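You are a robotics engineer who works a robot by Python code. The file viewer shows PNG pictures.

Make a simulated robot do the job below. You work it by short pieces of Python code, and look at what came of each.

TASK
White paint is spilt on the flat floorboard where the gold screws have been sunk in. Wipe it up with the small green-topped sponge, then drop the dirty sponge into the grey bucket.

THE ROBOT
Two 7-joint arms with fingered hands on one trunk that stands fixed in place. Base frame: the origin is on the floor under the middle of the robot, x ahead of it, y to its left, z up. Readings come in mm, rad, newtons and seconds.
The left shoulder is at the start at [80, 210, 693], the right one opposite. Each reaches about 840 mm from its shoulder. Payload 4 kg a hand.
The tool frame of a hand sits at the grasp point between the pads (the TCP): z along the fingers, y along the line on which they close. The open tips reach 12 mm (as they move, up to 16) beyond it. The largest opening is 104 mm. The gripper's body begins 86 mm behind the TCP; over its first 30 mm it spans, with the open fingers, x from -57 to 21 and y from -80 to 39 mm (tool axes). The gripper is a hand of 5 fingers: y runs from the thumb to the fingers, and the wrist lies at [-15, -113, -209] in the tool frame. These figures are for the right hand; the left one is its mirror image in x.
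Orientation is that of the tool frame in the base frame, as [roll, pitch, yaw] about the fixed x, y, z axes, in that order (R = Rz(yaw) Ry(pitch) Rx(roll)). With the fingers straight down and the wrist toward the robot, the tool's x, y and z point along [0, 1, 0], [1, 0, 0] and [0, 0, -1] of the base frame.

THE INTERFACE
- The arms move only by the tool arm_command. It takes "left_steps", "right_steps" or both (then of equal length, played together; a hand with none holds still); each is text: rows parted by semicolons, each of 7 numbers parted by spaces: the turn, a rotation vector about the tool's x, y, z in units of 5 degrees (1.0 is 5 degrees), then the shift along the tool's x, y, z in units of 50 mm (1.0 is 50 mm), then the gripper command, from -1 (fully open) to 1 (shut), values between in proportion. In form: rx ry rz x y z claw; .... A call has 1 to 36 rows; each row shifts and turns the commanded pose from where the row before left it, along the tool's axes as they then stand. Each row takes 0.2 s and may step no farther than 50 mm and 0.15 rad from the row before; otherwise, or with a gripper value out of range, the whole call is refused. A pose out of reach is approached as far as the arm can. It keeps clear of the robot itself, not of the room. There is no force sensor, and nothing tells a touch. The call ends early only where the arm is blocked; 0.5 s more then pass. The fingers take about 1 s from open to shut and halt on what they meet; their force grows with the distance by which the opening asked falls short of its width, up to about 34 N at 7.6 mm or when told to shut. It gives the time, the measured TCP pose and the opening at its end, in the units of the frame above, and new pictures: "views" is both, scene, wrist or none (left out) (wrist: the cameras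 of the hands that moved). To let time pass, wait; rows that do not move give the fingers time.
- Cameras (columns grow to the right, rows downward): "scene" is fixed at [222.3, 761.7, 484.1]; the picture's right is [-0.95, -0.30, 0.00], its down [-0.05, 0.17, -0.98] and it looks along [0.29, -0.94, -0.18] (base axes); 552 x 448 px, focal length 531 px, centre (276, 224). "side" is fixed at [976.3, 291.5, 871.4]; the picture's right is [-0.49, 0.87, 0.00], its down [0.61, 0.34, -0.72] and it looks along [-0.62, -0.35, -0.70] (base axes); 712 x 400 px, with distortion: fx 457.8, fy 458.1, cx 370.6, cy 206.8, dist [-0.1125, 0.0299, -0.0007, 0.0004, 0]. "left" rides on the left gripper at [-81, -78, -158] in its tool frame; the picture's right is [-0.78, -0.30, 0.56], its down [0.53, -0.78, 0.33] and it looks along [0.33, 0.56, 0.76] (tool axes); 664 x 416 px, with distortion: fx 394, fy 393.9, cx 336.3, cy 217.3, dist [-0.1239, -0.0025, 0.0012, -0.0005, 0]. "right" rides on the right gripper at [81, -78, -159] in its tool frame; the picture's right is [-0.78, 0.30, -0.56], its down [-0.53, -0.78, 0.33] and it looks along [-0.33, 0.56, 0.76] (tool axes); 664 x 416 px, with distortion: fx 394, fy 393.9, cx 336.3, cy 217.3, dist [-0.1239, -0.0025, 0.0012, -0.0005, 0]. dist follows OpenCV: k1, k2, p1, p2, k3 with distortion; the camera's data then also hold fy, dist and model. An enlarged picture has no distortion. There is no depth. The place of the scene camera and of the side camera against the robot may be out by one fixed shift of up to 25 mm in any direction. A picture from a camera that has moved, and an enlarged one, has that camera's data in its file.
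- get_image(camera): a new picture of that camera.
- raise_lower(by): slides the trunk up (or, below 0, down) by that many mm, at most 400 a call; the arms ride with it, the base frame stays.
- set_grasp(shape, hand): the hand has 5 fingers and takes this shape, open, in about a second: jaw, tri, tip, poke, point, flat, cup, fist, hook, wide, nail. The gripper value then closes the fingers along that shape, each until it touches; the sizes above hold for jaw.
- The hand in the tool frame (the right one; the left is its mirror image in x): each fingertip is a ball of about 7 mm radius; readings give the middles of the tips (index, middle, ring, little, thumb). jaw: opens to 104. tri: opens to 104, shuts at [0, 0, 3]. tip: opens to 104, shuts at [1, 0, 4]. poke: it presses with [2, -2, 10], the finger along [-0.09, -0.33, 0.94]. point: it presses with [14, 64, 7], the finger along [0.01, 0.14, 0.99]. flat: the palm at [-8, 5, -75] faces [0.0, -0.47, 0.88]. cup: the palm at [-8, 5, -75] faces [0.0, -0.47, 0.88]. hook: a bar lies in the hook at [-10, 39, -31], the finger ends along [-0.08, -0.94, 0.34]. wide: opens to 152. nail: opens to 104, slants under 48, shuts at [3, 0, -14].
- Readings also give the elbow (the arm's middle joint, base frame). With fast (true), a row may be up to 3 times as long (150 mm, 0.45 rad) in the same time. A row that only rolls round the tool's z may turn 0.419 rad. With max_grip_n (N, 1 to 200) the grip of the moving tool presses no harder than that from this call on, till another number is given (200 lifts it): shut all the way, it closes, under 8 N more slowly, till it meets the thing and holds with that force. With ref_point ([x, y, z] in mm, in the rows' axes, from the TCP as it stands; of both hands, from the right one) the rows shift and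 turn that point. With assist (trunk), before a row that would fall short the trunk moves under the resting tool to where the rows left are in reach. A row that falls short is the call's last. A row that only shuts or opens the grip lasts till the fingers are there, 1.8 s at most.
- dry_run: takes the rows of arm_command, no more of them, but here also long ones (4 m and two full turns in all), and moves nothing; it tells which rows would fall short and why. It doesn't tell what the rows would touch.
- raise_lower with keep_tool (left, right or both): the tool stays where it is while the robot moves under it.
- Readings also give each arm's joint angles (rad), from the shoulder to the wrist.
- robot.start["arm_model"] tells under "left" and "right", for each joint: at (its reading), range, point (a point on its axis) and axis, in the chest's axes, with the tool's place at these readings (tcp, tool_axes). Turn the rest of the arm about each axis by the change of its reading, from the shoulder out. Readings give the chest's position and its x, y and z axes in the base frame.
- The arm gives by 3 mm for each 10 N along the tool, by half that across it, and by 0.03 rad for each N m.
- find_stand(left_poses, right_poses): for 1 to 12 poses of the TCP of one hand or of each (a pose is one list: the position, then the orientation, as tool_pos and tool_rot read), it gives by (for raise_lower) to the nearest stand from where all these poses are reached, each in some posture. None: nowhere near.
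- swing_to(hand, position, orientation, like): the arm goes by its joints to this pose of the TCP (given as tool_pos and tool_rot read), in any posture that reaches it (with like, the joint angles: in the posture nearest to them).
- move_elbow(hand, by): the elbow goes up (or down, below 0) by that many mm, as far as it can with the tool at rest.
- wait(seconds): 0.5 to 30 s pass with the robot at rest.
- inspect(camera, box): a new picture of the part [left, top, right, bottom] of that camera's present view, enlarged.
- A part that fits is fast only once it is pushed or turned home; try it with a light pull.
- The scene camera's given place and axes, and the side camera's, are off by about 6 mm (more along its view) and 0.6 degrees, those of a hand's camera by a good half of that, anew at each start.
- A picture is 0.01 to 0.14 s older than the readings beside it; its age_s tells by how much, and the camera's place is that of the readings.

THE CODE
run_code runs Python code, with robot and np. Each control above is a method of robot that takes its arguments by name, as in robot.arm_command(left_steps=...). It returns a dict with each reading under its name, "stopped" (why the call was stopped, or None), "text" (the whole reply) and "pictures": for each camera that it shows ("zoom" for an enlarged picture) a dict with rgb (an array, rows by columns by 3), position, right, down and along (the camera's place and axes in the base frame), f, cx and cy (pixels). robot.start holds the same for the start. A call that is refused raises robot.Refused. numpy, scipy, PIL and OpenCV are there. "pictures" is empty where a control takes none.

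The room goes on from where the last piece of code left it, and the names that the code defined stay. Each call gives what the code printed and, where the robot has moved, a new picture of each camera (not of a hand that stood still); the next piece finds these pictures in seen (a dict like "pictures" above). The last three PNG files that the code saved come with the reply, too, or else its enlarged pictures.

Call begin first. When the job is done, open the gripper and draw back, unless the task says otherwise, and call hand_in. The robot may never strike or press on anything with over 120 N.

Request:
begin()

```text
The code runs in /workdir/runs/start0.
t: 0.0
left_tool_pos: [475.8, 66.7, 508.2]
left_tool_rot: [-3.138, 0.0, 1.57]
left_width: 103.9
left_shape: jaw
left_fingertips: [[-6.4, 58.4, 2.7], [11.0, 58.7, 4.2], [28.3, 60.3, -0.1], [43.1, 57.0, -19.2], [-0.6, -59.3, 1.7]]
left_joint angles: [-0.33, 0.696, -0.12, 1.922, -0.206, -2.011, 0.3]
left_elbow: [249.6, 154.1, 451.1]
right_tool_pos: [428.5, -349.3, 473.6]
right_tool_rot: [-3.14, 0.001, 1.571]
right_width: 103.6
right_shape: jaw
right_fingertips: [[6.2, 58.2, 3.0], [-10.4, 58.9, 4.1], [-28.5, 58.7, -0.1], [-43.3, 56.6, -18.6], [-0.1, -58.5, 2.3]]
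right_joint angles: [0.531, 0.517, 0.059, 2.04, 0.342, -1.977, -0.36]
right_elbow: [195.3, -275.6, 423.6]
trunk travel left (down, up): [-68.0, 772.0]
chest position: [1.5, -0.7, 692.2]
chest axes: [[1.0, 0.0002, -0.0023], [-0.0002, 1.0, 0.0008], [0.0023, -0.0008, 1.0]]
at 0 s; pictures: scene, right, left, side
```

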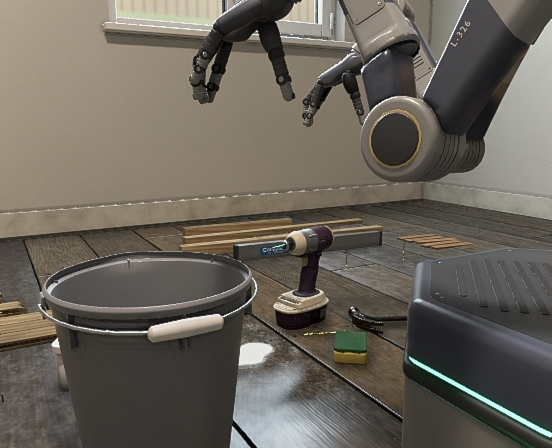

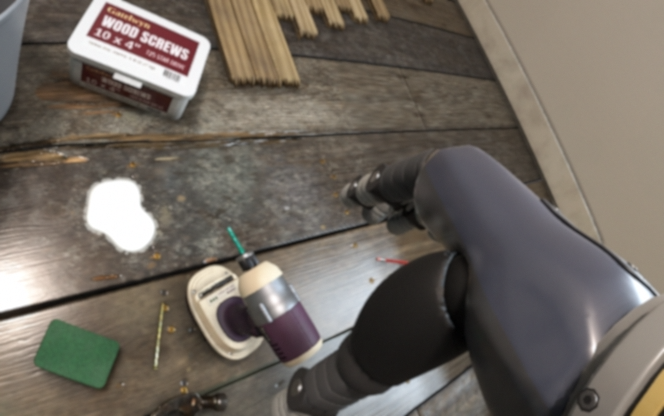

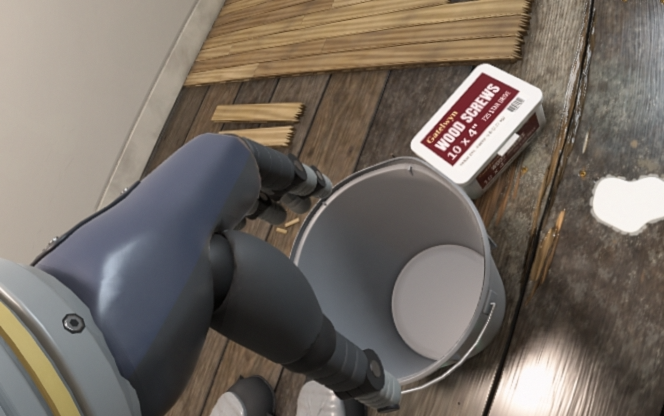

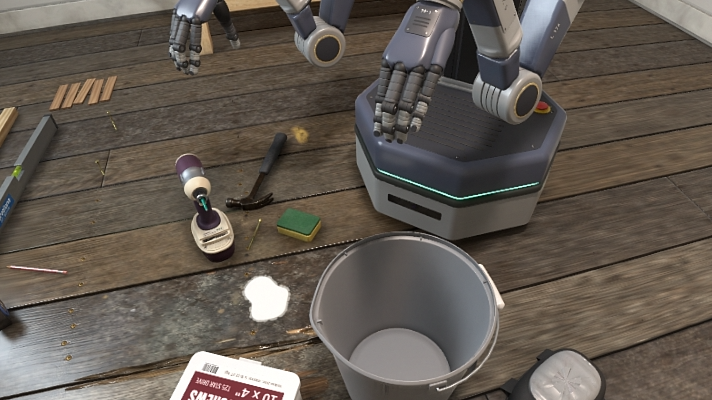

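```python
import numpy as np, cv2
from PIL import Image
from scipy.spatial.transform import Rotation as Rot
S=robot.start
print(S.keys())
for k,p in S['pictures'].items():
    print(k,{a:(b if a!='rgb' else b.shape) for a,b in p.items()})
print(S['arm_model'])
def ray(p,u,v):
    if 'dist' in p and p['dist'] is not None:
        K=np.array([[p['f'],0,p['cx']],[0,p.get('fy',p['f']),p['cy']],[0,0,1.]])
        x,y=cv2.undistortPoints(np.array([[[u,v]]],float),K,np.array(p['dist'],float))[0,0]
    else:
        x,y=(u-p['cx'])/p['f'],(v-p['cy'])/p['f']
    d=x*np.array(p['right'])+y*np.array(p['down'])+np.array(p['along'])
    return np.array(p['position'],float),d/np.linalg.norm(d)
def onz(p,u,v,z=0):
    o,d=ray(p,u,v); return o+d*(z-o[2])/d[2]
def tri(*obs):
    A=np.zeros((3,3));b=np.zeros(3)
    for p,u,v in obs:
        o,d=ray(p,u,v);M=np.eye(3)-np.outer(d,d);A+=M;b+=M@o
    X=np.linalg.solve(A,b)
    return X,[round(float(np.linalg.norm(np.cross(X-ray(*o)[0],ray(*o)[1]))),1) for o in obs]
def proj(p,X):
    X=np.array(X,float)-np.array(p['position'])
    x=X@np.array(p['right']);y=X@np.array(p['down']);z=X@np.array(p['along'])
    x/=z;y/=z
    if 'dist' in p and p['dist'] is not None:
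        k1,k2,p1,p2,k3=p['dist'];r2=x*x+y*y;c=1+k1*r2+k2*r2**2+k3*r2**3
        x,y=x*c+2*p1*x*y+p2*(r2+2*x*x),y*c+p1*(r2+2*y*y)+2*p2*x*y
    return np.array([p['f']*x+p['cx'],p.get('fy',p['f'])*y+p['cy']])
P=S['pictures']
print('paint',tri((P['right'],120,214),(P['side'],266,298)), onz(P['right'],120,214),onz(P['side'],266,298))
print('sponge',tri((P['right'],77,354),(P['side'],299,221),(P['scene'],351,341)))
z1=robot.inspect(camera='side',box=[200,170,350,340])
z2=robot.inspect(camera='right',box=[20,150,260,410])
z3=robot.inspect(camera='scene',box=[220,280,420,400])
```

```text
dict_keys(['stopped', 'text', 't', 'left_tool_pos', 'left_tool_rot', 'left_width', 'left_shape', 'left_fingertips', 'left_joint angles', 'left_elbow', 'right_tool_pos', 'right_tool_rot', 'right_width', 'right_shape', 'right_fingertips', 'right_joint angles', 'right_elbow', 'trunk travel left (down, up)', 'chest position', 'chest axes', 'pictures', 'arm_model'])
scene {'position': array([222.3, 761.7, 484.1]), 'right': array([-0.9549, -0.2968,  0.    ]), 'down': array([-0.0535,  0.1722, -0.9836]), 'along': array([ 0.2919, -0.9393, -0.1804]), 'f': 530.8, 'cx': 276.0, 'cy': 224.0, 'age_s': 0.041, 'rgb': (448, 552, 3)}
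right {'position': array([ 351.5, -268.5,  631. ]), 'right': array([ 0.2969, -0.7765,  0.5558]), 'down': array([-0.7766, -0.535 , -0.3326]), 'along': array([ 0.5556, -0.3328, -0.7619]), 'f': 394.0, 'cx': 336.3, 'cy': 217.3, 'fy': 393.9, 'dist': array([-0.1239, -0.0025,  0.0012, -0.0005,  0.    ]), 'model': 'radial', 'age_s': 0.029, 'rgb': (416, 664, 3)}
left {'position': array([398.1, -15.3, 666.6]), 'right': array([-0.2968, -0.7742, -0.5589]), 'down': array([-0.7771,  0.536 , -0.3298]), 'along': array([ 0.5549,  0.3364, -0.7608]), 'f': 394.0, 'cx': 336.3, 'cy': 217.3, 'fy': 393.9, 'dist': array([-0.1239, -0.0025,  0.0012, -0.0005,  0.    ]), 'model': 'radial', 'age_s': 0.027, 'rgb': (416, 664, 3)}
side {'position': array([976.3, 291.5, 871.4]), 'right': array([-0.4896,  0.872 ,  0.    ]), 'down': array([ 0.6081,  0.3414, -0.7167]), 'along': array([-0.625 , -0.3509, -0.6973]), 'f': 457.8, 'cx': 370.6, 'cy': 206.8, 'fy': 458.1, 'dist': array([-0.1125,  0.0299, -0.0007,  0.0004,  0.    ]), 'model': 'radial', 'age_s': 0.042, 'rgb': (400, 712, 3)}
{'left': {'at': [-0.33074, 0.69569, -0.11973, 1.92091, -0.20665, -2.01114, 0.30002], 'range': [[-1.8675, 1.8675], [-1.15192, 2.16421], [-2.56563, 2.56563], [0.03491, 2.56563], [-2.86234, 2.86234], [-2.00713, 2.00713], [-3.00197, 3.00197]], 'point': [[78.3, 210.6, 70.1], [78.4, 210.5, 0.1], [133.1, 191.8, -68.8], [247.2, 155.1, -242.5], [272.4, 135.9, -149.7], [360.3, 81.5, 26.2], [402.6, 81.5, -29.6]], 'axis': [[-0.0023, 0.0008, 1.0], [-0.3247, -0.9458, 0.0], [-0.6079, 0.2087, 0.7661], [-0.409, -0.9093, -0.0768], [-0.4308, 0.2666, -0.8622], [-0.2352, -0.9555, -0.1779], [-0.6046, 0.0005, 0.7965]], 'slides': [False, False, False, False, False, False, False], 'tcp': [474.5, 66.4, -182.6], 'tool_axes': [[-0.0002, 1.0, -0.0008], [1.0, 0.0002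, 0.0035], [0.0035, -0.0008, -1.0]]}, 'right': {'at': [0.53041, 0.51732, 0.05882, 2.04046, 0.34139, -1.97711, -0.35989], 'range': [[-1.8675, 1.8675], [-1.15192, 2.16421], [-2.56563, 2.56563], [0.03491, 2.56563], [-2.86234, 2.86234], [-2.00713, 2.00713], [-3.00197, 3.00197]], 'point': [[78.3, -209.4, 70.4], [78.4, -209.5, 0.4], [117.0, -232.0, -77.7], [192.6, -274.9, -269.9], [221.3, -297.0, -178.7], [312.3, -362.8, -8.4], [354.6, -362.9, -64.2]], 'axis': [[0.0023, -0.0008, -1.0], [-0.5059, -0.8626, -0.0005], [0.4286, -0.2509, -0.868], [-0.549, -0.8353, -0.0297], [0.4459, -0.3227, 0.8349], [-0.2806, -0.9361, -0.212], [0.6045, -0.0008, -0.7966]], 'slides': [False, False, False, False, False, False, False], 'tcp': [426.4, -348.1, -217.3], 'tool_axes': [[0.0001, 1.0, -0.0009], [1.0, -0.0001, 0.0034], [0.0034, -0.0009, -1.0]]}}
paint (array([ 577.99678631, -202.13715082,   11.47773543]), [0.6, 0.6]) [ 581.77345719 -200.44861433    0.        ] [ 5.73023382e+02 -2.09244098e+02 -1.13686838e-13]
sponge (array([ 375.78391086, -255.20927412,   54.22863159]), [4.1, 4.5, 3.5])
at 0 s; pictures: 002_zoom.png, 003_zoom.png, 004_zoom.png
```

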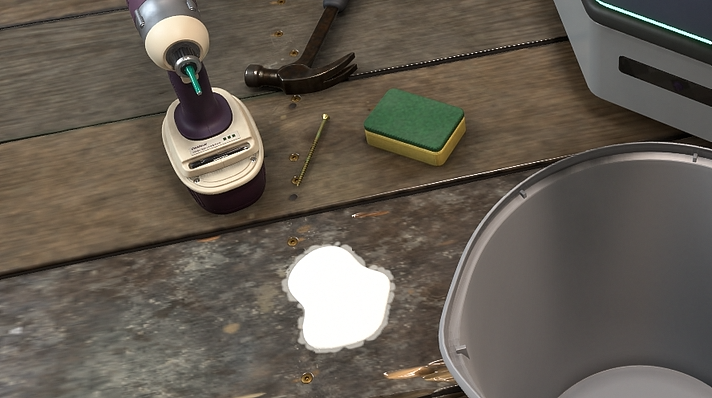

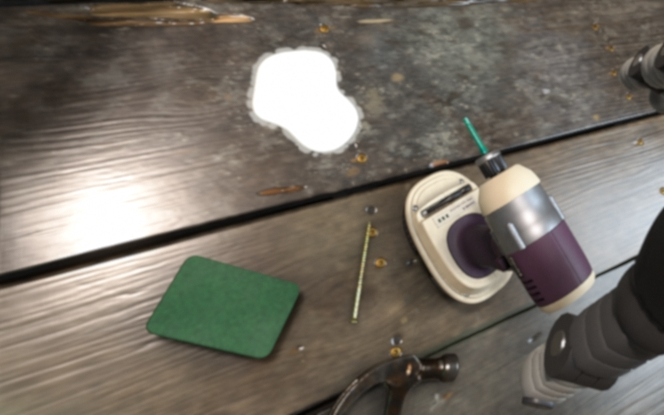

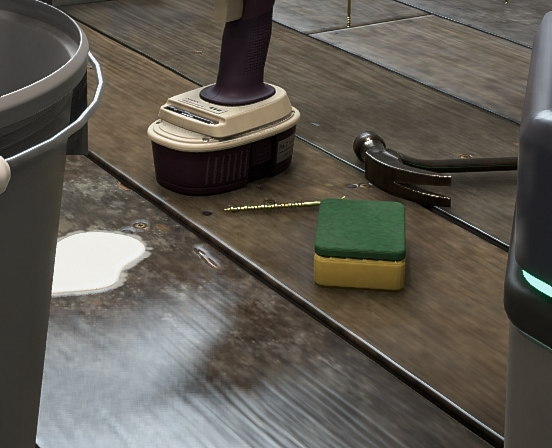

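```python
Z1,Z2,Z3=[z['pictures']['zoom'] for z in (z1,z2,z3)]
for Z in (Z1,Z2,Z3): print({a:(b if a!='rgb' else b.shape) for a,b in Z.items()})
np.set_printoptions(precision=1,suppress=True)
for n,a,b,c in [('++',(438,151),(192,255),(314,252)),('+-',(364,126),(301,287),(320,198)),('--',(391,88),(266,360),(405,201)),('-+',(465,111),(145,329),(405,259))]:
    print(n,tri((Z1,*a),(Z2,*b),(Z3,*c)),tri((Z1,*a),(Z2,*b)),tri((Z1,*a),(Z3,*c)))
print('screw1',tri((Z1,293,241),(Z2,361,158),(Z3,141,226)),tri((Z1,293,241),(Z2,361,158)))
print('screw2',tri((Z1,307,378),(Z2,324,28)))
print('screw3',tri((Z1,294,156),(Z2,380,263)))
print('screw4',tri((Z1,297,98),(Z2,396,352)))
print('screw5',tri((Z1,298,180),(Z2,374,233)))
print('long screw head',tri((Z1,325,116),(Z2,355,321)))
print('drill bit',tri((Z1,199,93),(Z2,466,118)))
```

```text
{'position': array([976.3, 291.5, 871.4]), 'right': array([-0.4896,  0.872 ,  0.    ]), 'down': array([ 0.6081,  0.3414, -0.7167]), 'along': array([-0.625 , -0.3509, -0.6973]), 'f': 1046.2, 'cx': 579.6, 'cy': 85.3, 'age_s': 0.042, 'rgb': (398, 712, 3)}
{'position': array([ 351.5, -268.5,  631. ]), 'right': array([ 0.2969, -0.7765,  0.5558]), 'down': array([-0.7766, -0.535 , -0.3326]), 'along': array([ 0.5556, -0.3328, -0.7619]), 'f': 539.8, 'cx': 614.0, 'cy': 103.6, 'age_s': 0.029, 'rgb': (415, 664, 3)}
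{'position': array([222.3, 761.7, 484.1]), 'right': array([-0.9549, -0.2968,  0.    ]), 'down': array([-0.0535,  0.1722, -0.9836]), 'along': array([ 0.2919, -0.9393, -0.1804]), 'f': 1465.0, 'cx': 154.6, 'cy': -96.2, 'age_s': 0.041, 'rgb': (448, 552, 3)}
++ (array([ 401.3, -208.5,   50.3]), [4.7, 4.6, 4.3]) (array([ 397.7, -209.7,   43.5]), [2.9, 2.9]) (array([ 403.8, -200.6,   55.5]), [0.4, 0.4])
+- (array([ 412.9, -295.6,   55.9]), [4.5, 5.4, 5.3]) (array([ 408.5, -298.3,   47. ]), [2.0, 2.0]) (array([ 416.5, -287.1,   61.1]), [0.6, 0.6])
-- (array([ 351.6, -304.3,   57.5]), [4.3, 3.7, 3.3]) (array([ 348.2, -306.4,   49.3]), [1.9, 1.9]) (array([ 354.1, -297.8,   61.1]), [1.7, 1.7])
-+ (array([ 339.8, -215.2,   51.5]), [4.5, 3.7, 2.0]) (array([ 337.8, -215.8,   47.5]), [3.7, 3.7]) (array([ 340.8, -208.7,   55.3]), [0.2, 0.2])
screw1 (array([ 552.3, -280. ,   21.8]), [1.6, 5.7, 5.5]) (array([ 549.3, -282.3,   14.7]), [0.6, 0.6])
screw2 (array([ 661.6, -171.3,    9.2]), [0.7, 0.7])
screw3 (array([ 461.6, -354.6,   19.3]), [0.5, 0.5])
screw4 (array([ 392.9, -409.6,   22.2]), [0.8, 0.8])
screw5 (array([ 484.8, -332.9,   15.3]), [1.4, 1.4])
long screw head (array([ 403.2, -359.2,   27.2]), [0.7, 0.7])
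drill bit (array([ 559.6, -331.5,  210.9]), [2.4, 2.4])
at 0 s; pictures: none, as the robot has not moved
```

```python
from scipy.optimize import least_squares
def fitcircle(obs,x0):
    def res(q):
        r=[]
        for p,u,v in obs:
            X=onz(p,u,v,q[2]); r.append(np.hypot(X[0]-q[0],X[1]-q[1])-q[3])
        return r
    s=least_squares(res,x0); return s.x,np.array(s.fun)
obs=[(P['side'],u,v) for u,v in [(311,315),(322,280),(350,247),(400,232),(450,243),(480,270),(498,310),(490,345),(460,375),(410,386),(360,373),(325,343)]]
obs+=[(P['left'],u,v) for u,v in [(410,157),(450,178),(480,220),(492,270),(480,320),(440,368),(360,172),(320,200),(295,245)]]
obs+=[(P['scene'],u,v) for u,v in [(41,290),(145,251),(253,275),(150,312)]]
print(fitcircle(obs,[550,100,280,140]))
for z in (220,240,260):
  print(z,[onz(P['side'],u,v,z) for u,v in [(357,95),(379,168),(453,193),(541,172),(567,110)]])
print('base corner',tri((P['side'],379,168),(P['scene'],414,300)), tri((P['side'],357,97),(P['scene'],416,263)))
print('drill rear',tri((P['side'],187,160),(P['right'],300,352),(P['scene'],329,237)))
print('drill chuck',tri((P['side'],201,196),(P['right'],248,261),(P['scene'],290,243)))
print('hammer head',tri((Z1,250,75),(Z2,455,367),(Z3,368,146)), tri((Z1,355,55),(Z3,451,180)))
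import inspect as _i
print([m for m in dir(robot) if not m.startswith('_')])
def rpy(R): return Rot.from_matrix(R).as_euler('xyz').tolist()
def RY(yaw_deg,tilt=0,roll=0):
    R0=np.array([[0,1,0],[1,0,0],[0,0,-1.]]).T
    return Rot.from_euler('z',yaw_deg,degrees=True).as_matrix()@R0@Rot.from_euler('xy',[tilt,roll],degrees=True).as_matrix()
for pos,yaw in [((375,-245,30),8),((520,-200,30),8),((660,-200,30),8),((660,-150,30),8),((560,90,350),8)]:
    print(pos,robot.find_stand(right_poses=[list(pos)+rpy(RY(yaw))])['text'])
```

```text
(array([595. , 139.1, 281.9, 138.9]), array([  7.8,  -4. ,  -4.4,  -3.2,  -1.6,  -4.3,   2.9,   5.1,   6.9,
         5. ,   3.6,   4.2,   1.7,  -3. ,  -3.5,   0.9,   1.2,  -1.2,
       -11.3, -12.6, -17.3,   0.7,  17.6,   0.4,   8.2]))
220 [array([  27. , -284.4,  220. ]), array([274.8, -80.8, 220. ]), array([270.8,  95.1, 220. ]), array([106.9, 243.3, 220. ]), array([-191.5,  241.8,  220. ])]
240 [array([  56.1, -266.7,  240. ]), array([296.3, -69.4, 240. ]), array([292.4, 101.1, 240. ]), array([133.6, 244.8, 240. ]), array([-155.6,  243.4,  240. ])]
260 [array([  85.3, -249. ,  260. ]), array([317.9, -57.9, 260. ]), array([314.1, 107.2, 260. ]), array([160.3, 246.2, 260. ]), array([-119.8,  244.9,  260. ])]
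base corner (array([254.9, -91.2, 205.3]), [2.9, 2.9]) (array([ 232.4, -162. ,  297.6]), [49.8, 49.8])
drill rear (array([ 469.9, -470.3,  224. ]), [7.4, 7.3, 2.0])
drill chuck (array([ 536.9, -366.3,  221.2]), [3.6, 6.8, 5.2])
hammer head (array([ 403.5, -464.9,   42.7]), [0.9, 3.9, 3.9]) (array([ 326.6, -370.6,   54.9]), [0.9, 0.9])
['Refused', 'start']
(375, -245, 30) by: 0.0
(520, -200, 30) by: 0.0
(660, -200, 30) by: None
(660, -150, 30) by: None
(560, 90, 350) by: 100.0
at 0 s; pictures: scene, side
```

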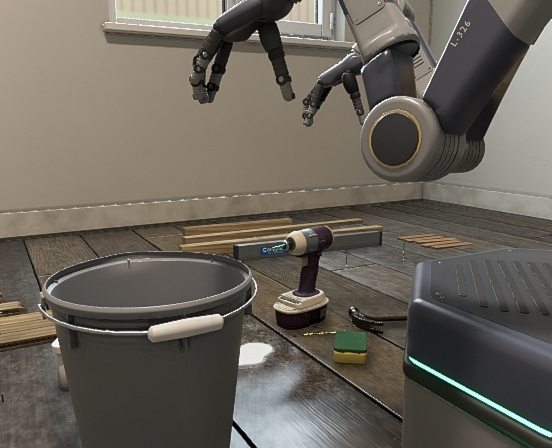

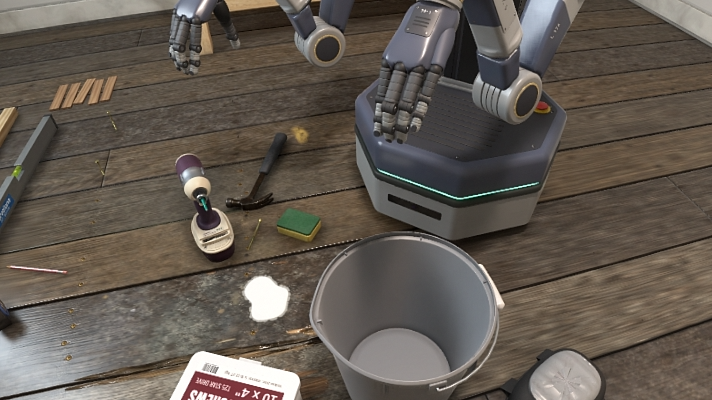

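```python
paint_px=[(318,245),(345,250),(365,267),(390,275),(392,297),(382,330),(355,346),(312,350),(300,330),(303,312),(287,292),(290,268)]
print(np.array([onz(Z1,u,v,12) for u,v in paint_px]))
for tilt in (0,-10,10):
  print('tilt',tilt,RY(0,tilt)[:,2]*100)
  for x in (600,620,640,660):
    print(x,[robot.find_stand(right_poses=[[x,-190,z]+rpy(RY(0,tilt))])['text'] for z in (25,45)])
```

```text
[[ 539.8 -259.1   12. ]
 [ 531.3 -231.2   12. ]
 [ 538.2 -200.5   12. ]
 [ 533.7 -172.9   12. ]
 [ 553.7 -155.6   12. ]
 [ 588.5 -141.5   12. ]
 [ 614.9 -153.    12. ]
 [ 638.  -185.4   12. ]
 [ 626.6 -209.4   12. ]
 [ 609.6 -220.    12. ]
 [ 599.4 -248.7   12. ]
 [ 575.8 -265.1   12. ]]
tilt 0 [   0.    0. -100.]
600 ['by: None', 'by: None']
620 ['by: None', 'by: None']
640 ['by: None', 'by: None']
660 ['by: None', 'by: None']
tilt -10 [ 17.4   0.  -98.5]
600 ['by: None', 'by: None']
620 ['by: None', 'by: None']
640 ['by: None', 'by: None']
660 ['by: None', 'by: None']
tilt 10 [-17.4   0.  -98.5]
600 ['by: None', 'by: None']
620 ['by: None', 'by: None']
640 ['by: None', 'by: None']
660 ['by: None', 'by: None']
at 0 s; pictures: scene, side
```

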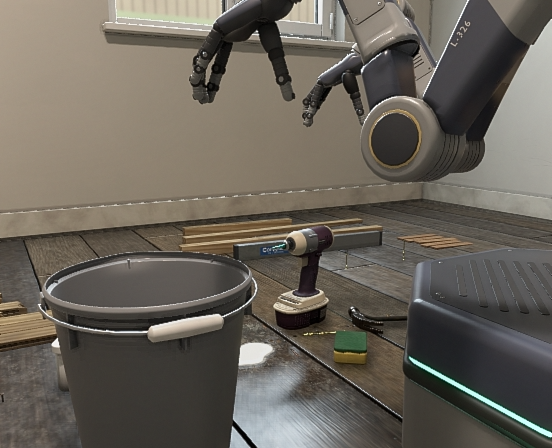

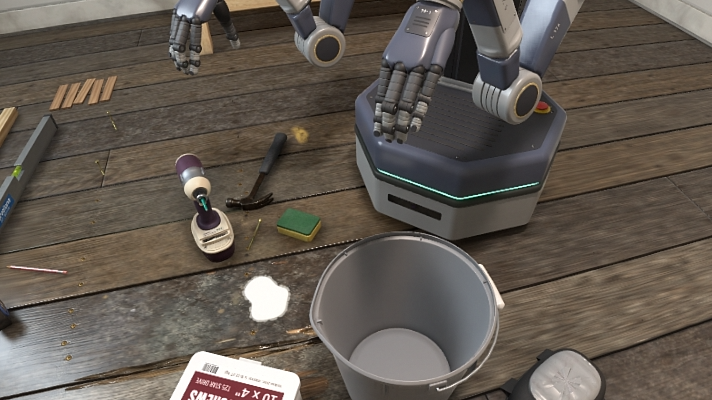

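```python
AM=S['arm_model']['right']
def fk(q,chest=np.array([1.5,-0.7,692.2]),full=False):
    T=np.eye(4);pts=[]
    for i in range(7):
        a=np.array(AM['axis'][i]);a/=np.linalg.norm(a);p=np.array(AM['point'][i])
        pts.append((T@np.r_[p,1])[:3]+chest)
        R=Rot.from_rotvec(a*(q[i]-AM['at'][i])).as_matrix()
        Ti=np.eye(4);Ti[:3,:3]=R;Ti[:3,3]=p-R@p
        T=T@Ti
    pos=(T@np.r_[AM['tcp'],1])[:3]+chest
    R=T[:3,:3]@np.array(AM['tool_axes']).T
    return (pos,R,np.array(pts)) if full else (pos,R)
lo,hi=np.array(AM['range']).T
def ik(pos,R,cz,q0=None):
    q0=np.clip(np.array(AM['at']) if q0 is None else q0,lo+.02,hi-.02)
    ch=np.array([1.5,-.7,cz])
    def res(q):
        p,Rq=fk(q,ch)
        return np.r_[p-pos,200*Rot.from_matrix(Rq@R.T).as_rotvec(),0.3*(q-q0)]
    s=least_squares(res,q0,bounds=(lo,hi))
    return s.x,np.linalg.norm(s.fun[:6])
np.set_printoptions(precision=2,suppress=True)
for cz in (692,625):
  for x in (520,560,600,620,640,660):
    q,e=ik(np.array([x,-190,35]),RY(0),cz);print(cz,x,q,round(e,1),fk(q,np.array([1.5,-.7,cz]),True)[2][3])
```

```text
692 520 [-0.01  0.3  -0.02  0.66 -0.03 -0.32  0.05] 0.0 [ 149.33 -210.44  399.89]
692 560 [-0.03  0.48  0.05  0.41 -0.04 -0.25  0.02] 0.0 [ 200.44 -205.61  417.01]
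692 600 [-0.01  0.71 -0.15  0.03  0.02 -0.1   0.14] 5.7 [ 262.14 -211.5   453.28]
692 620 [-0.01  0.73 -0.21  0.03  0.03 -0.1   0.19] 18.7 [ 266.55 -212.63  456.71]
692 640 [-0.01  0.75 -0.27  0.03  0.04 -0.1   0.24] 32.0 [ 270.76 -213.84  460.13]
692 660 [-0.01  0.77 -0.33  0.03  0.05 -0.1   0.29] 45.5 [ 274.77 -214.9   463.5 ]
625 520 [ 0.11  0.19 -0.17  1.03 -0.01 -0.58  0.07] 0.0 [ 117.84 -217.84  327.27]
625 560 [ 0.05  0.34 -0.11  0.86 -0.   -0.55  0.07] 0.0 [ 160.38 -216.64  335.8 ]
625 600 [ 0.01  0.5  -0.06  0.64 -0.   -0.49  0.05] 0.0 [ 206.19 -213.46  352.58]
625 620 [ 0.    0.59 -0.05  0.49  0.   -0.44  0.05] 0.0 [ 231.65 -212.14  365.86]
625 640 [ 0.    0.71 -0.06  0.3   0.01 -0.37  0.05] 0.0 [ 261.23 -211.67  385.59]
625 660 [-0.01  0.86 -0.15  0.03  0.11 -0.25  0.05] 3.0 [ 295.74 -211.42  416.1 ]
at 0 s; pictures: none, as the robot has not moved
```

```python
cur=dict(S)
def upd(r):
    global cur
    for k,v in r.items(): cur[k]=v
    if r.get('stopped'): print('STOPPED',r['stopped'])
    return r
def pose(h='right'):
    return np.array(cur[h+'_tool_pos'],float),Rot.from_euler('xyz',cur[h+'_tool_rot']).as_matrix()
def mkrows(p0,R0,wps,g,step=35,rstep=0.1):
    rows=[]
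    for p1,R1 in wps:
        p1=np.array(p1,float)
        rv=Rot.from_matrix(R0.T@R1).as_rotvec()
        n=max(1,int(np.ceil(max(np.linalg.norm(p1-p0)/step,np.linalg.norm(rv)/rstep))))
        Ra=R0
        for i in range(n):
            dt=Ra.T@(p1-p0)/n
            rows.append(list(np.degrees(rv/n)/5)+list(dt/50)+[g])
            Ra=Ra@Rot.from_rotvec(rv/n).as_matrix()
        p0,R0=p1,R1
    return rows
def txt(rows): return '; '.join(' '.join('%.4f'%x for x in r) for r in rows)
G={'right':-1,'left':-1}
def show(h='right'):
    p,R=pose(h);print(h,'t',cur['t'],'pos',p,'rot',np.degrees(cur[h+'_tool_rot']),'w',cur[h+'_width'],'q',np.array(cur[h+'_joint angles']),'elb',cur[h+'_elbow'],'chest',cur['chest position'])
def go(wps,h='right',step=35,rstep=0.1,views=None,dry=False,start=None,**kw):
    p0,R0=pose(h) if start is None else start
    rows=mkrows(p0,R0,wps,G[h],step,rstep)
    if dry:
        print(robot.dry_run(**{h+'_steps':txt(rows)})['text']);return
    assert len(rows)<=36,len(rows)
    if views: kw['views']=views
    r=upd(robot.arm_command(**{h+'_steps':txt(rows)},**kw));show(h);return r
go([((420,330,600),RY(0))],h='left')
r=upd(robot.raise_lower(by=-68));print(r['text'])
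```

```text
left t 2.4 pos [419.8 329.6 599.5] rot [-179.79    0.06   89.95] w 103.9 q [-0.39  1.54  1.04  2.01 -1.06 -2.01 -1.34] elb [349.3, 81.5, 670.3] chest [1.9, -0.1, 691.6]
t: 3.8
left_tool_pos: [420.2, 330.6, 532.0]
left_tool_rot: [-3.138, -0.002, 1.57]
left_width: 103.9
left_shape: jaw
left_fingertips: [[-6.4, 58.4, 2.7], [11.0, 58.7, 4.2], [28.3, 60.3, -0.1], [43.1, 57.0, -19.2], [-0.6, -59.3, 1.7]]
left_joint angles: [-0.389, 1.545, 1.049, 2.012, -1.065, -2.004, -1.339]
left_elbow: [351.3, 81.2, 606.0]
right_tool_pos: [428.5, -348.9, 405.5]
right_tool_rot: [-3.14, 0.001, 1.571]
right_width: 103.6
right_shape: jaw
right_fingertips: [[6.2, 58.2, 3.0], [-10.4, 58.9, 4.1], [-28.5, 58.7, -0.1], [-43.3, 56.6, -18.6], [-0.1, -58.5, 2.3]]
right_joint angles: [0.527, 0.517, 0.061, 2.04, 0.34, -1.977, -0.36]
right_elbow: [194.2, -272.9, 356.3]
trunk travel left (down, up): [0.0, 840.0]
chest position: [1.2, -0.5, 625.6]
chest axes: [[1.0, 0.0, -0.0023], [0.0, 1.0, 0.0004], [0.0023, -0.0004, 1.0]]
at 4 s; pictures: scene, right, left, side
```

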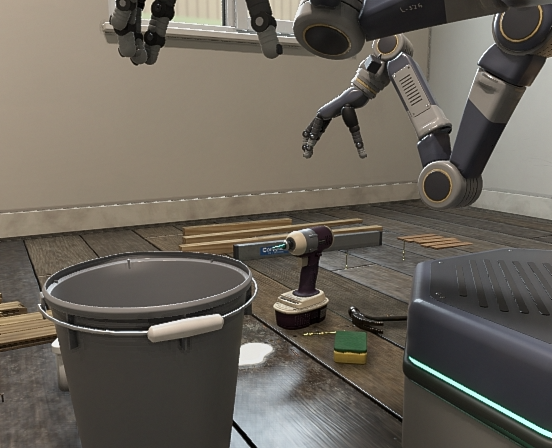

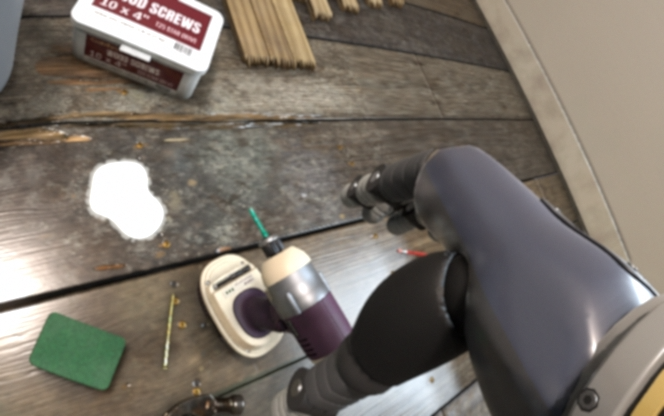

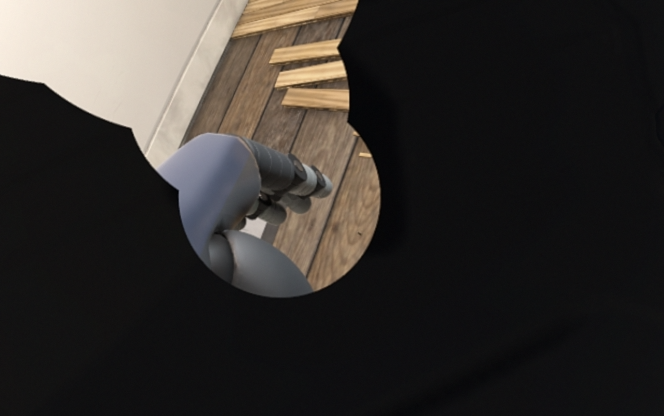

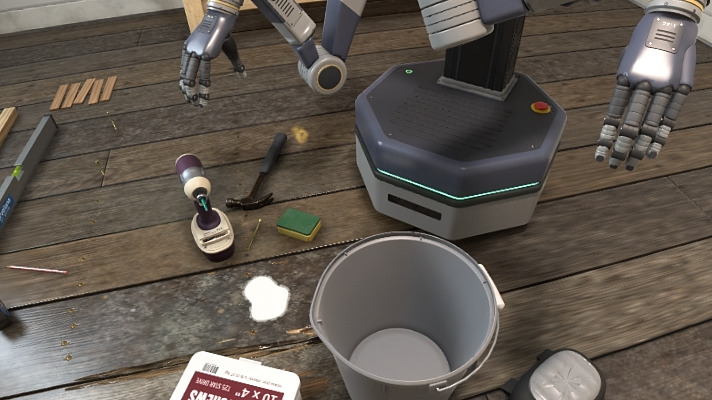

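```python
views=[seen['right']]
go([((540,450,500),RY(25,-30))],h='left')
r=go([((430,-280,330),RY(0))],views='wrist');views.append(r['pictures']['right'])
```

```text
left t 5.7 pos [538.  448.9 500.4] rot [149.71   0.46 115.16] w 103.9 q [-0.39  1.44  1.47  1.91 -0.4  -1.18 -1.22] elb [345.7, 80.5, 580.7] chest [2.1, -0.8, 621.2]
right t 6.8 pos [ 431.7 -278.9  330.7] rot [-179.91    0.06   90.01] w 103.6 q [ 0.38  0.2  -0.04  2.1   0.21 -1.68 -0.25] elb [119.7, -224.7, 325.7] chest [2.1, -0.7, 621.2]
at 7 s; pictures: scene, right, left, side
```

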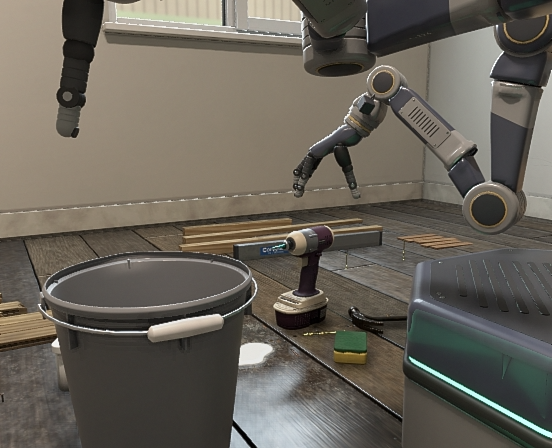

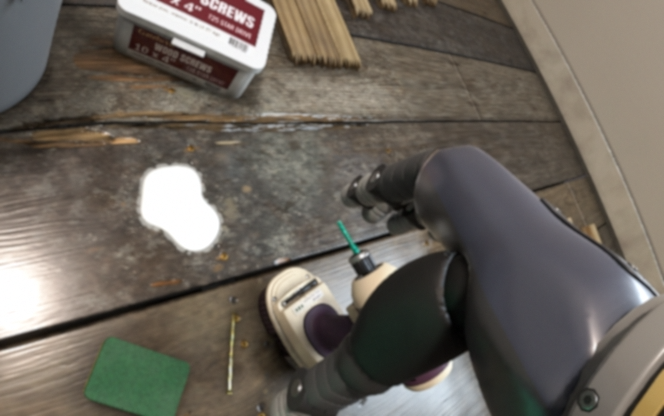

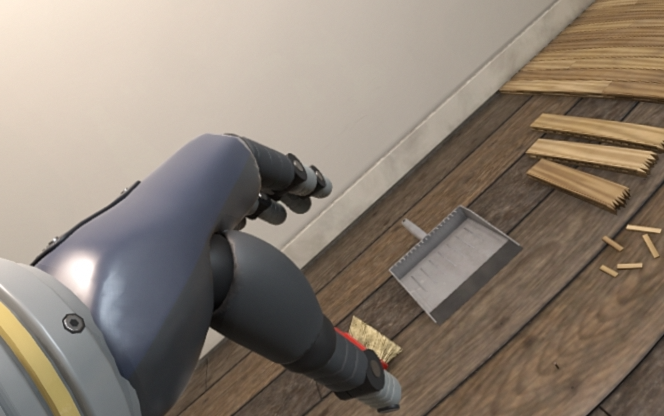

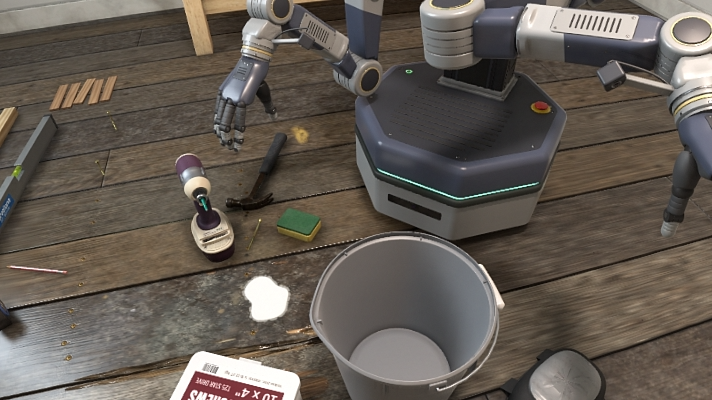

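```python
_AM=AM;AM=S['arm_model']['left']
qL=np.array([0.55,0.7,0,1.75,0,-1.45,0])
pL,RL,pts=fk(qL,np.array(cur['chest position']),True);AM=_AM
print(pL,np.degrees(rpy(RL)),pts)
r=upd(robot.swing_to(hand='left',position=pL.tolist(),orientation=rpy(RL),like=qL.tolist()));show('left')
go([((375,-250,250),RY(8)),((375,-250,30),RY(8))],dry=True)
```

```text
[543.04 475.41 466.78] [159.61   0.1  121.51] [[ 80.4  209.9  691.3 ]
 [ 80.56 209.77 621.3 ]
 [130.07 240.06 552.6 ]
 [232.84 302.64 379.22]
 [271.67 326.61 466.01]
 [382.27 394.74 623.34]
 [432.55 425.51 585.56]]
left t 8.0 pos [542.8 476.  465.8] rot [159.63   0.   121.47] w 103.9 q [-0.26  1.18  1.22  1.75 -0.52 -1.23 -0.79] elb [339.3, 124.2, 504.0] chest [1.9, -1.7, 623.8]
every row is in reach
right fingertips at the last pose, as now bent (base frame): [[430.0, -236.0, 28.0], [434.0, -252.0, 27.0], [436.0, -269.0, 31.0], [436.0, -284.0, 50.0], [315.0, -258.0, 28.0]]
at 8 s; pictures: scene, left, side
```

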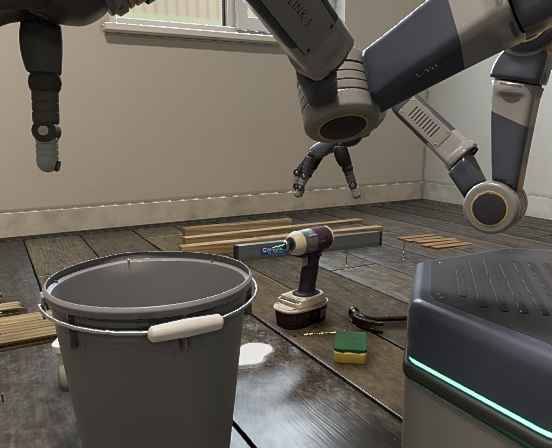

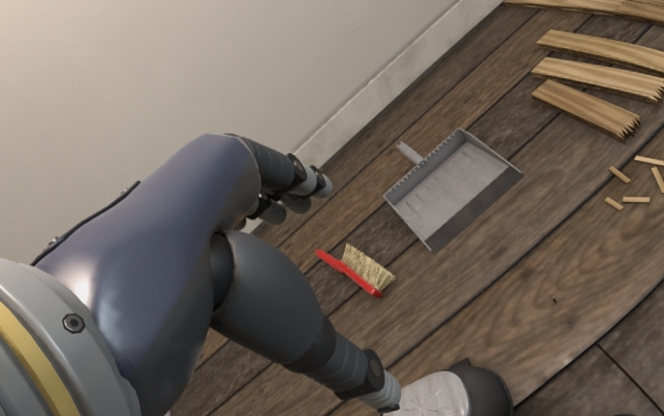

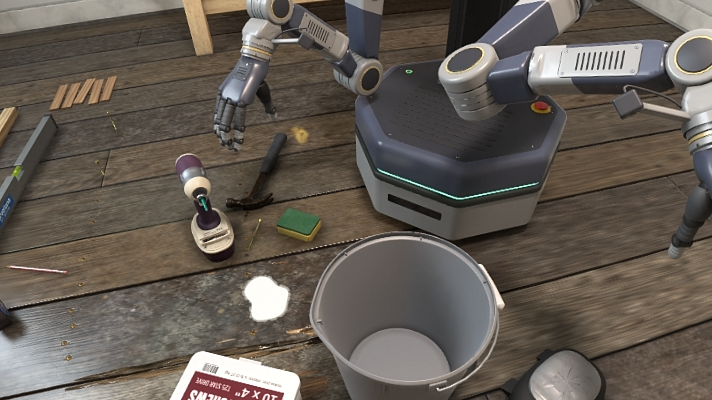

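```python
r=upd(robot.move_elbow(hand='left',by=-120));show('left')
r=go([((375,-250,300),RY(8)),((365,-245,220),RY(8))],views='wrist');views.append(r['pictures']['right'])
Image.fromarray(views[-1]['rgb']).save('v2.png')
r=go([((365,-245,130),RY(8))],views='wrist');views.append(r['pictures']['right'])
```

```text
left t 9.6 pos [543.1 475.8 465.6] rot [159.63   0.   121.47] w 103.9 q [ 0.26  0.72  0.38  1.75 -0.13 -1.42 -0.19] elb [260.3, 251.7, 391.2] chest [1.0, -0.1, 625.1]
right t 11.4 pos [ 363.3 -244.7  219.3] rot [179.62   0.06  97.69] w 103.6 q [ 0.38 -0.29 -0.02  2.08  0.31 -1.21 -0.53] elb [-20.0, -171.1, 340.6] chest [0.7, 0.0, 625.2]
right t 12.6 pos [ 364.6 -244.4  129.8] rot [-179.79   -0.4    98.26] w 103.6 q [ 0.37 -0.32 -0.    1.8   0.38 -0.94 -0.65] elb [-23.4, -167.7, 346.3] chest [0.7, 0.0, 625.2]
at 13 s; pictures: scene, right, side, v2.png
```

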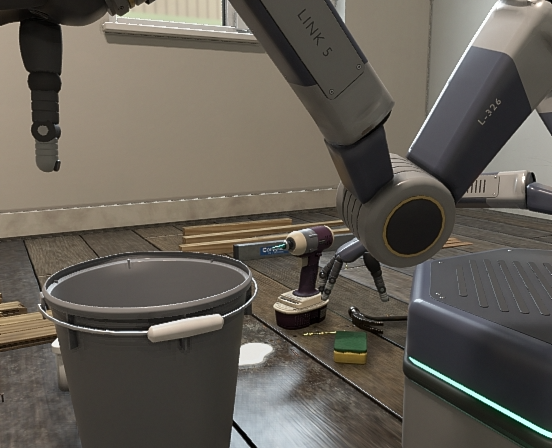

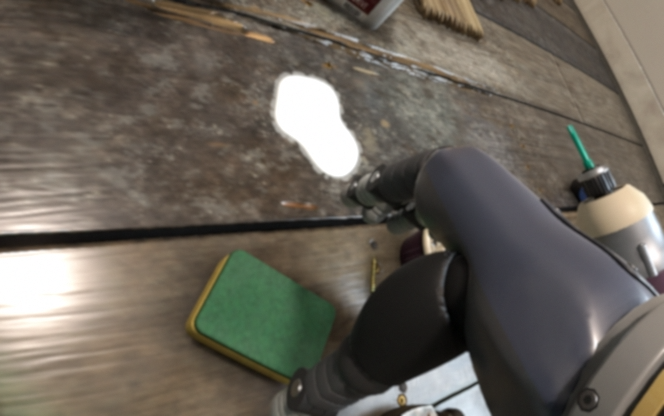

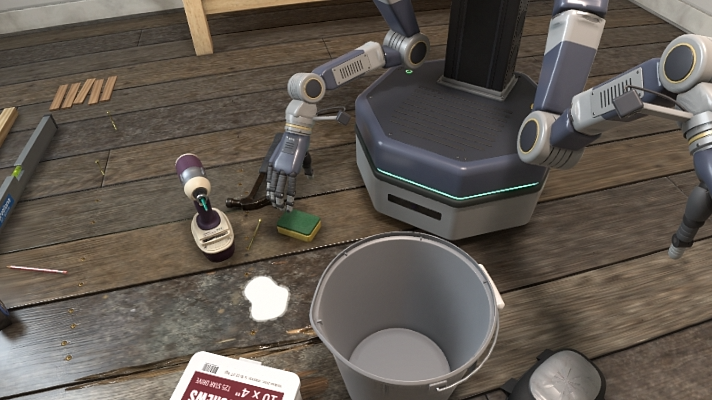

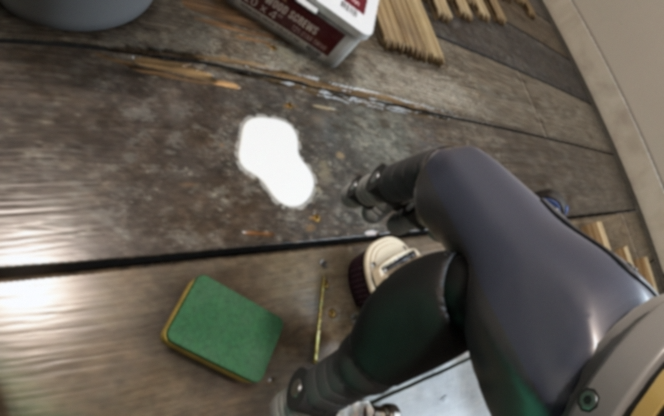

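```python
V=[P['right']]+views
def ortho(p,z,x0,x1,y0,y1,s=2):
    xs=np.arange(x1,x0,-1/s);ys=np.arange(y1,y0,-1/s)
    X,Y=np.meshgrid(xs,ys,indexing='ij')
    W=np.stack([X,Y,np.full_like(X,z)],-1).reshape(-1,3)
    uv=proj(p,W).T.reshape(len(xs),len(ys),2).astype(np.float32)
    return cv2.remap(np.ascontiguousarray(p['rgb']),uv[...,0],uv[...,1],cv2.INTER_CUBIC)
def gmask(im):
    im=im.astype(int);return ((im[...,1]-im[...,0]>18)&(im[...,1]-im[...,2]>8)).astype(np.uint8)
def big(m):
    n,l,st,c=cv2.connectedComponentsWithStats(m);i=1+np.argmax(st[1:,4]);return (l==i).astype(np.uint8)
for z in (-5,0,5,10,15,20):
    out=[]
    for p in V+[Z1]:
        im=ortho(p,z,500,680,-300,-110);m=big((im.min(2)>215).astype(np.uint8));ii,jj=np.nonzero(m)
        out.append((680-ii.mean()/2,-110-jj.mean()/2,m.sum()/4))
    print('paint z',z,np.round(out,1).tolist())
for z in (25,30,35,40,45,50):
    out=[]
    for p in V+[Z1]:
        im=ortho(p,z,310,440,-330,-180);m=big(gmask(im));ii,jj=np.nonzero(m)
        rc=cv2.minAreaRect(np.c_[440-ii/2,-180-jj/2].astype(np.float32))
        out.append((*rc[0],*rc[1],rc[2]))
    print('sponge z',z,np.round(out,1).tolist())
```

```text
paint z -5 [[584.8, -200.2, 8697.8], [585.1, -199.5, 8736.0], [583.0, -199.1, 8448.2], [584.0, -198.0, 8220.0], [581.5, -200.0, 8366.2], [570.1, -213.0, 8796.2]]
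paint z 0 [[582.9, -200.7, 8560.0], [583.0, -200.1, 8581.0], [580.7, -199.1, 8277.5], [579.9, -197.7, 8002.5], [576.3, -199.6, 8086.0], [572.4, -210.1, 8697.5]]
paint z 5 [[581.1, -201.2, 8425.5], [581.0, -200.7, 8431.2], [578.4, -199.1, 8106.2], [575.9, -197.4, 7792.8], [571.1, -199.2, 7807.5], [574.7, -207.3, 8600.0]]
paint z 10 [[579.3, -201.8, 8290.5], [578.9, -201.3, 8282.8], [576.0, -199.0, 7940.2], [571.8, -197.1, 7587.0], [565.9, -198.8, 7534.2], [577.1, -204.4, 8499.2]]
paint z 15 [[577.4, -202.3, 8158.0], [576.9, -201.9, 8135.0], [573.7, -199.0, 7775.0], [567.7, -196.8, 7379.2], [560.6, -198.4, 7264.2], [579.4, -201.5, 8398.8]]
paint z 20 [[575.6, -202.9, 8027.8], [574.8, -202.5, 7987.2], [571.4, -199.0, 7612.2], [563.7, -196.4, 7176.8], [555.4, -198.0, 7000.2], [581.7, -198.6, 8302.8]]
sponge z 25 [[375.9, -258.5, 64.4, 94.4, 7.1], [375.6, -258.2, 65.0, 94.6, 7.0], [373.9, -256.9, 65.3, 94.3, 7.3], [374.5, -256.1, 64.7, 94.3, 7.3], [372.7, -257.6, 65.0, 94.4, 7.4], [355.5, -271.4, 68.5, 97.8, 7.1]]
sponge z 30 [[375.7, -258.5, 63.9, 93.4, 7.1], [375.2, -258.3, 64.2, 93.8, 7.1], [373.7, -256.3, 64.3, 93.3, 7.3], [373.0, -254.9, 63.8, 93.0, 7.2], [370.9, -256.0, 63.8, 92.4, 7.3], [359.1, -268.1, 68.1, 97.1, 7.0]]
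sponge z 35 [[375.5, -258.7, 63.4, 92.8, 7.1], [375.0, -258.4, 63.6, 93.0, 7.3], [373.5, -255.7, 63.7, 92.2, 7.2], [371.7, -253.7, 63.0, 91.6, 7.4], [369.0, -254.5, 62.5, 90.6, 7.3], [362.7, -264.8, 67.4, 96.6, 7.2]]
sponge z 40 [[375.3, -258.7, 62.9, 91.8, 7.1], [374.8, -258.5, 63.1, 92.0, 7.3], [373.2, -255.0, 63.1, 91.3, 7.1], [370.1, -252.6, 61.9, 90.2, 7.4], [367.1, -252.9, 61.2, 89.0, 7.2], [366.4, -261.5, 67.0, 95.8, 7.2]]
sponge z 45 [[375.1, -258.7, 62.3, 91.1, 7.1], [374.6, -258.6, 62.5, 91.1, 7.1], [373.0, -254.4, 62.4, 90.3, 7.3], [368.8, -251.4, 61.0, 89.0, 7.4], [365.3, -251.5, 60.0, 87.2, 7.1], [370.0, -258.1, 66.7, 95.4, 7.2]]
sponge z 50 [[374.8, -258.9, 61.8, 90.4, 7.1], [374.4, -258.7, 61.9, 90.3, 7.3], [372.7, -253.7, 61.7, 89.2, 7.1], [367.3, -250.3, 60.1, 87.5, 7.3], [363.4, -249.9, 58.7, 85.4, 7.1], [373.7, -254.8, 66.4, 94.8, 7.1]]
at 13 s; pictures: none, as the robot has not moved
```

```python
G['right']=-0.75
r=go([((372.5,-252,100),RY(7.2)),((372.5,-252,55),RY(7.2))],step=20)
print(cur['right_fingertips'])
z=robot.inspect(camera='side',box=[240,160,360,260])
z=robot.inspect(camera='scene',box=[290,280,410,380])
```

```text
right t 14.0 pos [ 373.2 -253.1   53.6] rot [-179.79    0.4    97.29] w 89.7 q [ 0.35 -0.26  0.01  1.5   0.45 -0.71 -0.76] elb [-7.6, -177.1, 341.1] chest [0.8, -0.1, 625.2]
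[[6.0, 52.7, 4.0], [-11.1, 53.2, 4.3], [-28.0, 53.1, -0.6], [-42.8, 52.3, -17.6], [-0.8, -52.8, 3.2]]
at 14 s; pictures: scene, right, side, 050_zoom.png, 051_zoom.png
```

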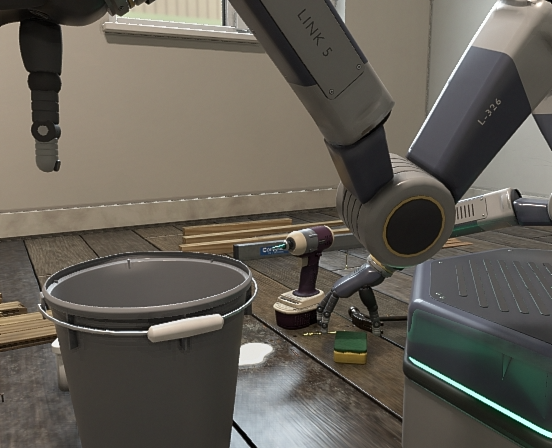

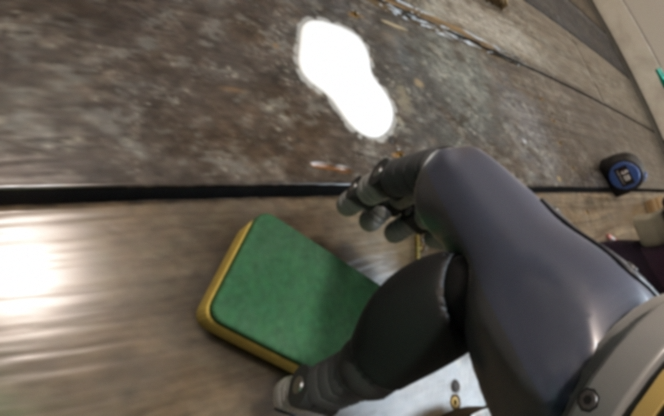

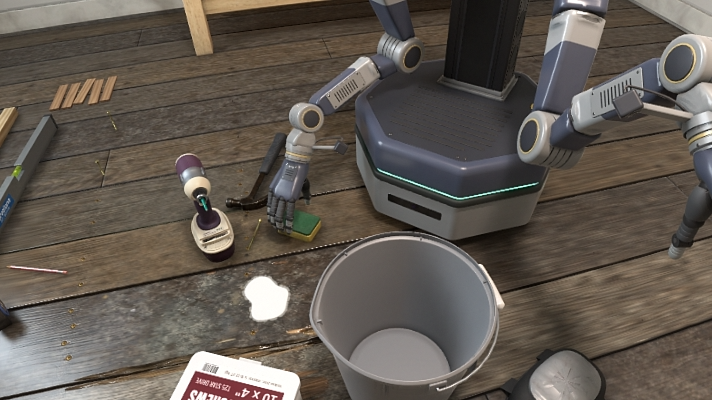

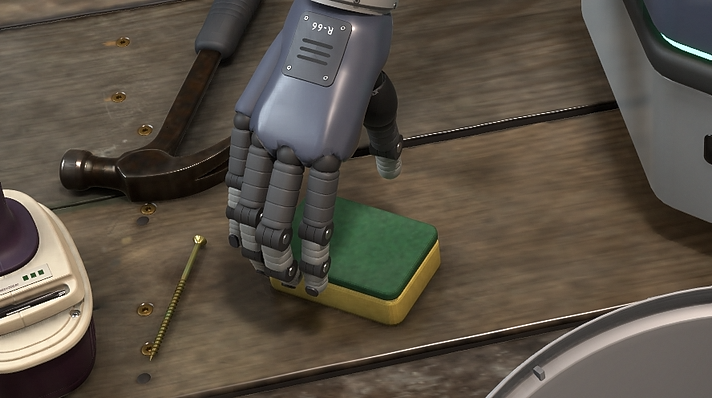

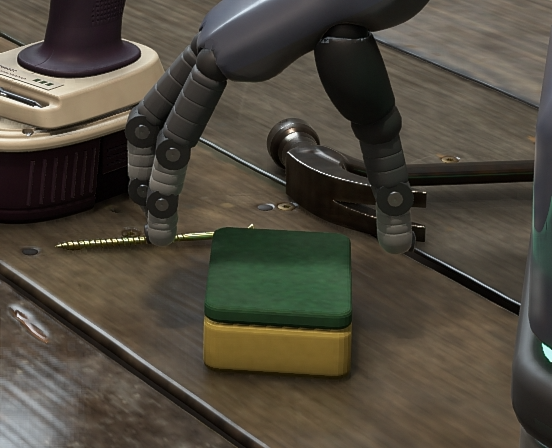

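```python
r=go([((372.5,-252,23),RY(7.2))],step=10)
G['right']=1
r=upd(robot.arm_command(right_steps='0 0 0 0 0 0 1;0 0 0 0 0 0 1;0 0 0 0 0 0 1',max_grip_n=18));show()
print(cur['right_fingertips'])
z=robot.inspect(camera='side',box=[240,160,360,260])
z=robot.inspect(camera='scene',box=[290,280,410,380])
```

```text
right t 15.5 pos [ 373.1 -251.8   24.2] rot [179.91  -0.17  97.29] w 89.7 q [ 0.26 -0.23  0.08  1.38  0.52 -0.62 -0.81] elb [-4.3, -187.8, 337.4] chest [0.8, -0.1, 625.1]
right t 17.4 pos [ 373.5 -251.6   24.1] rot [179.91  -0.17  97.29] w 50.7 q [ 0.26 -0.23  0.08  1.38  0.52 -0.62 -0.81] elb [-4.3, -187.8, 337.4] chest [0.7, 0.0, 625.1]
[[6.1, 28.0, 4.1], [-11.3, 28.4, 4.2], [-26.9, 27.9, -0.1], [-43.4, 28.0, -12.3], [-0.3, -39.9, 2.8]]
at 18 s; pictures: scene, right, side, 055_zoom.png, 056_zoom.png
```

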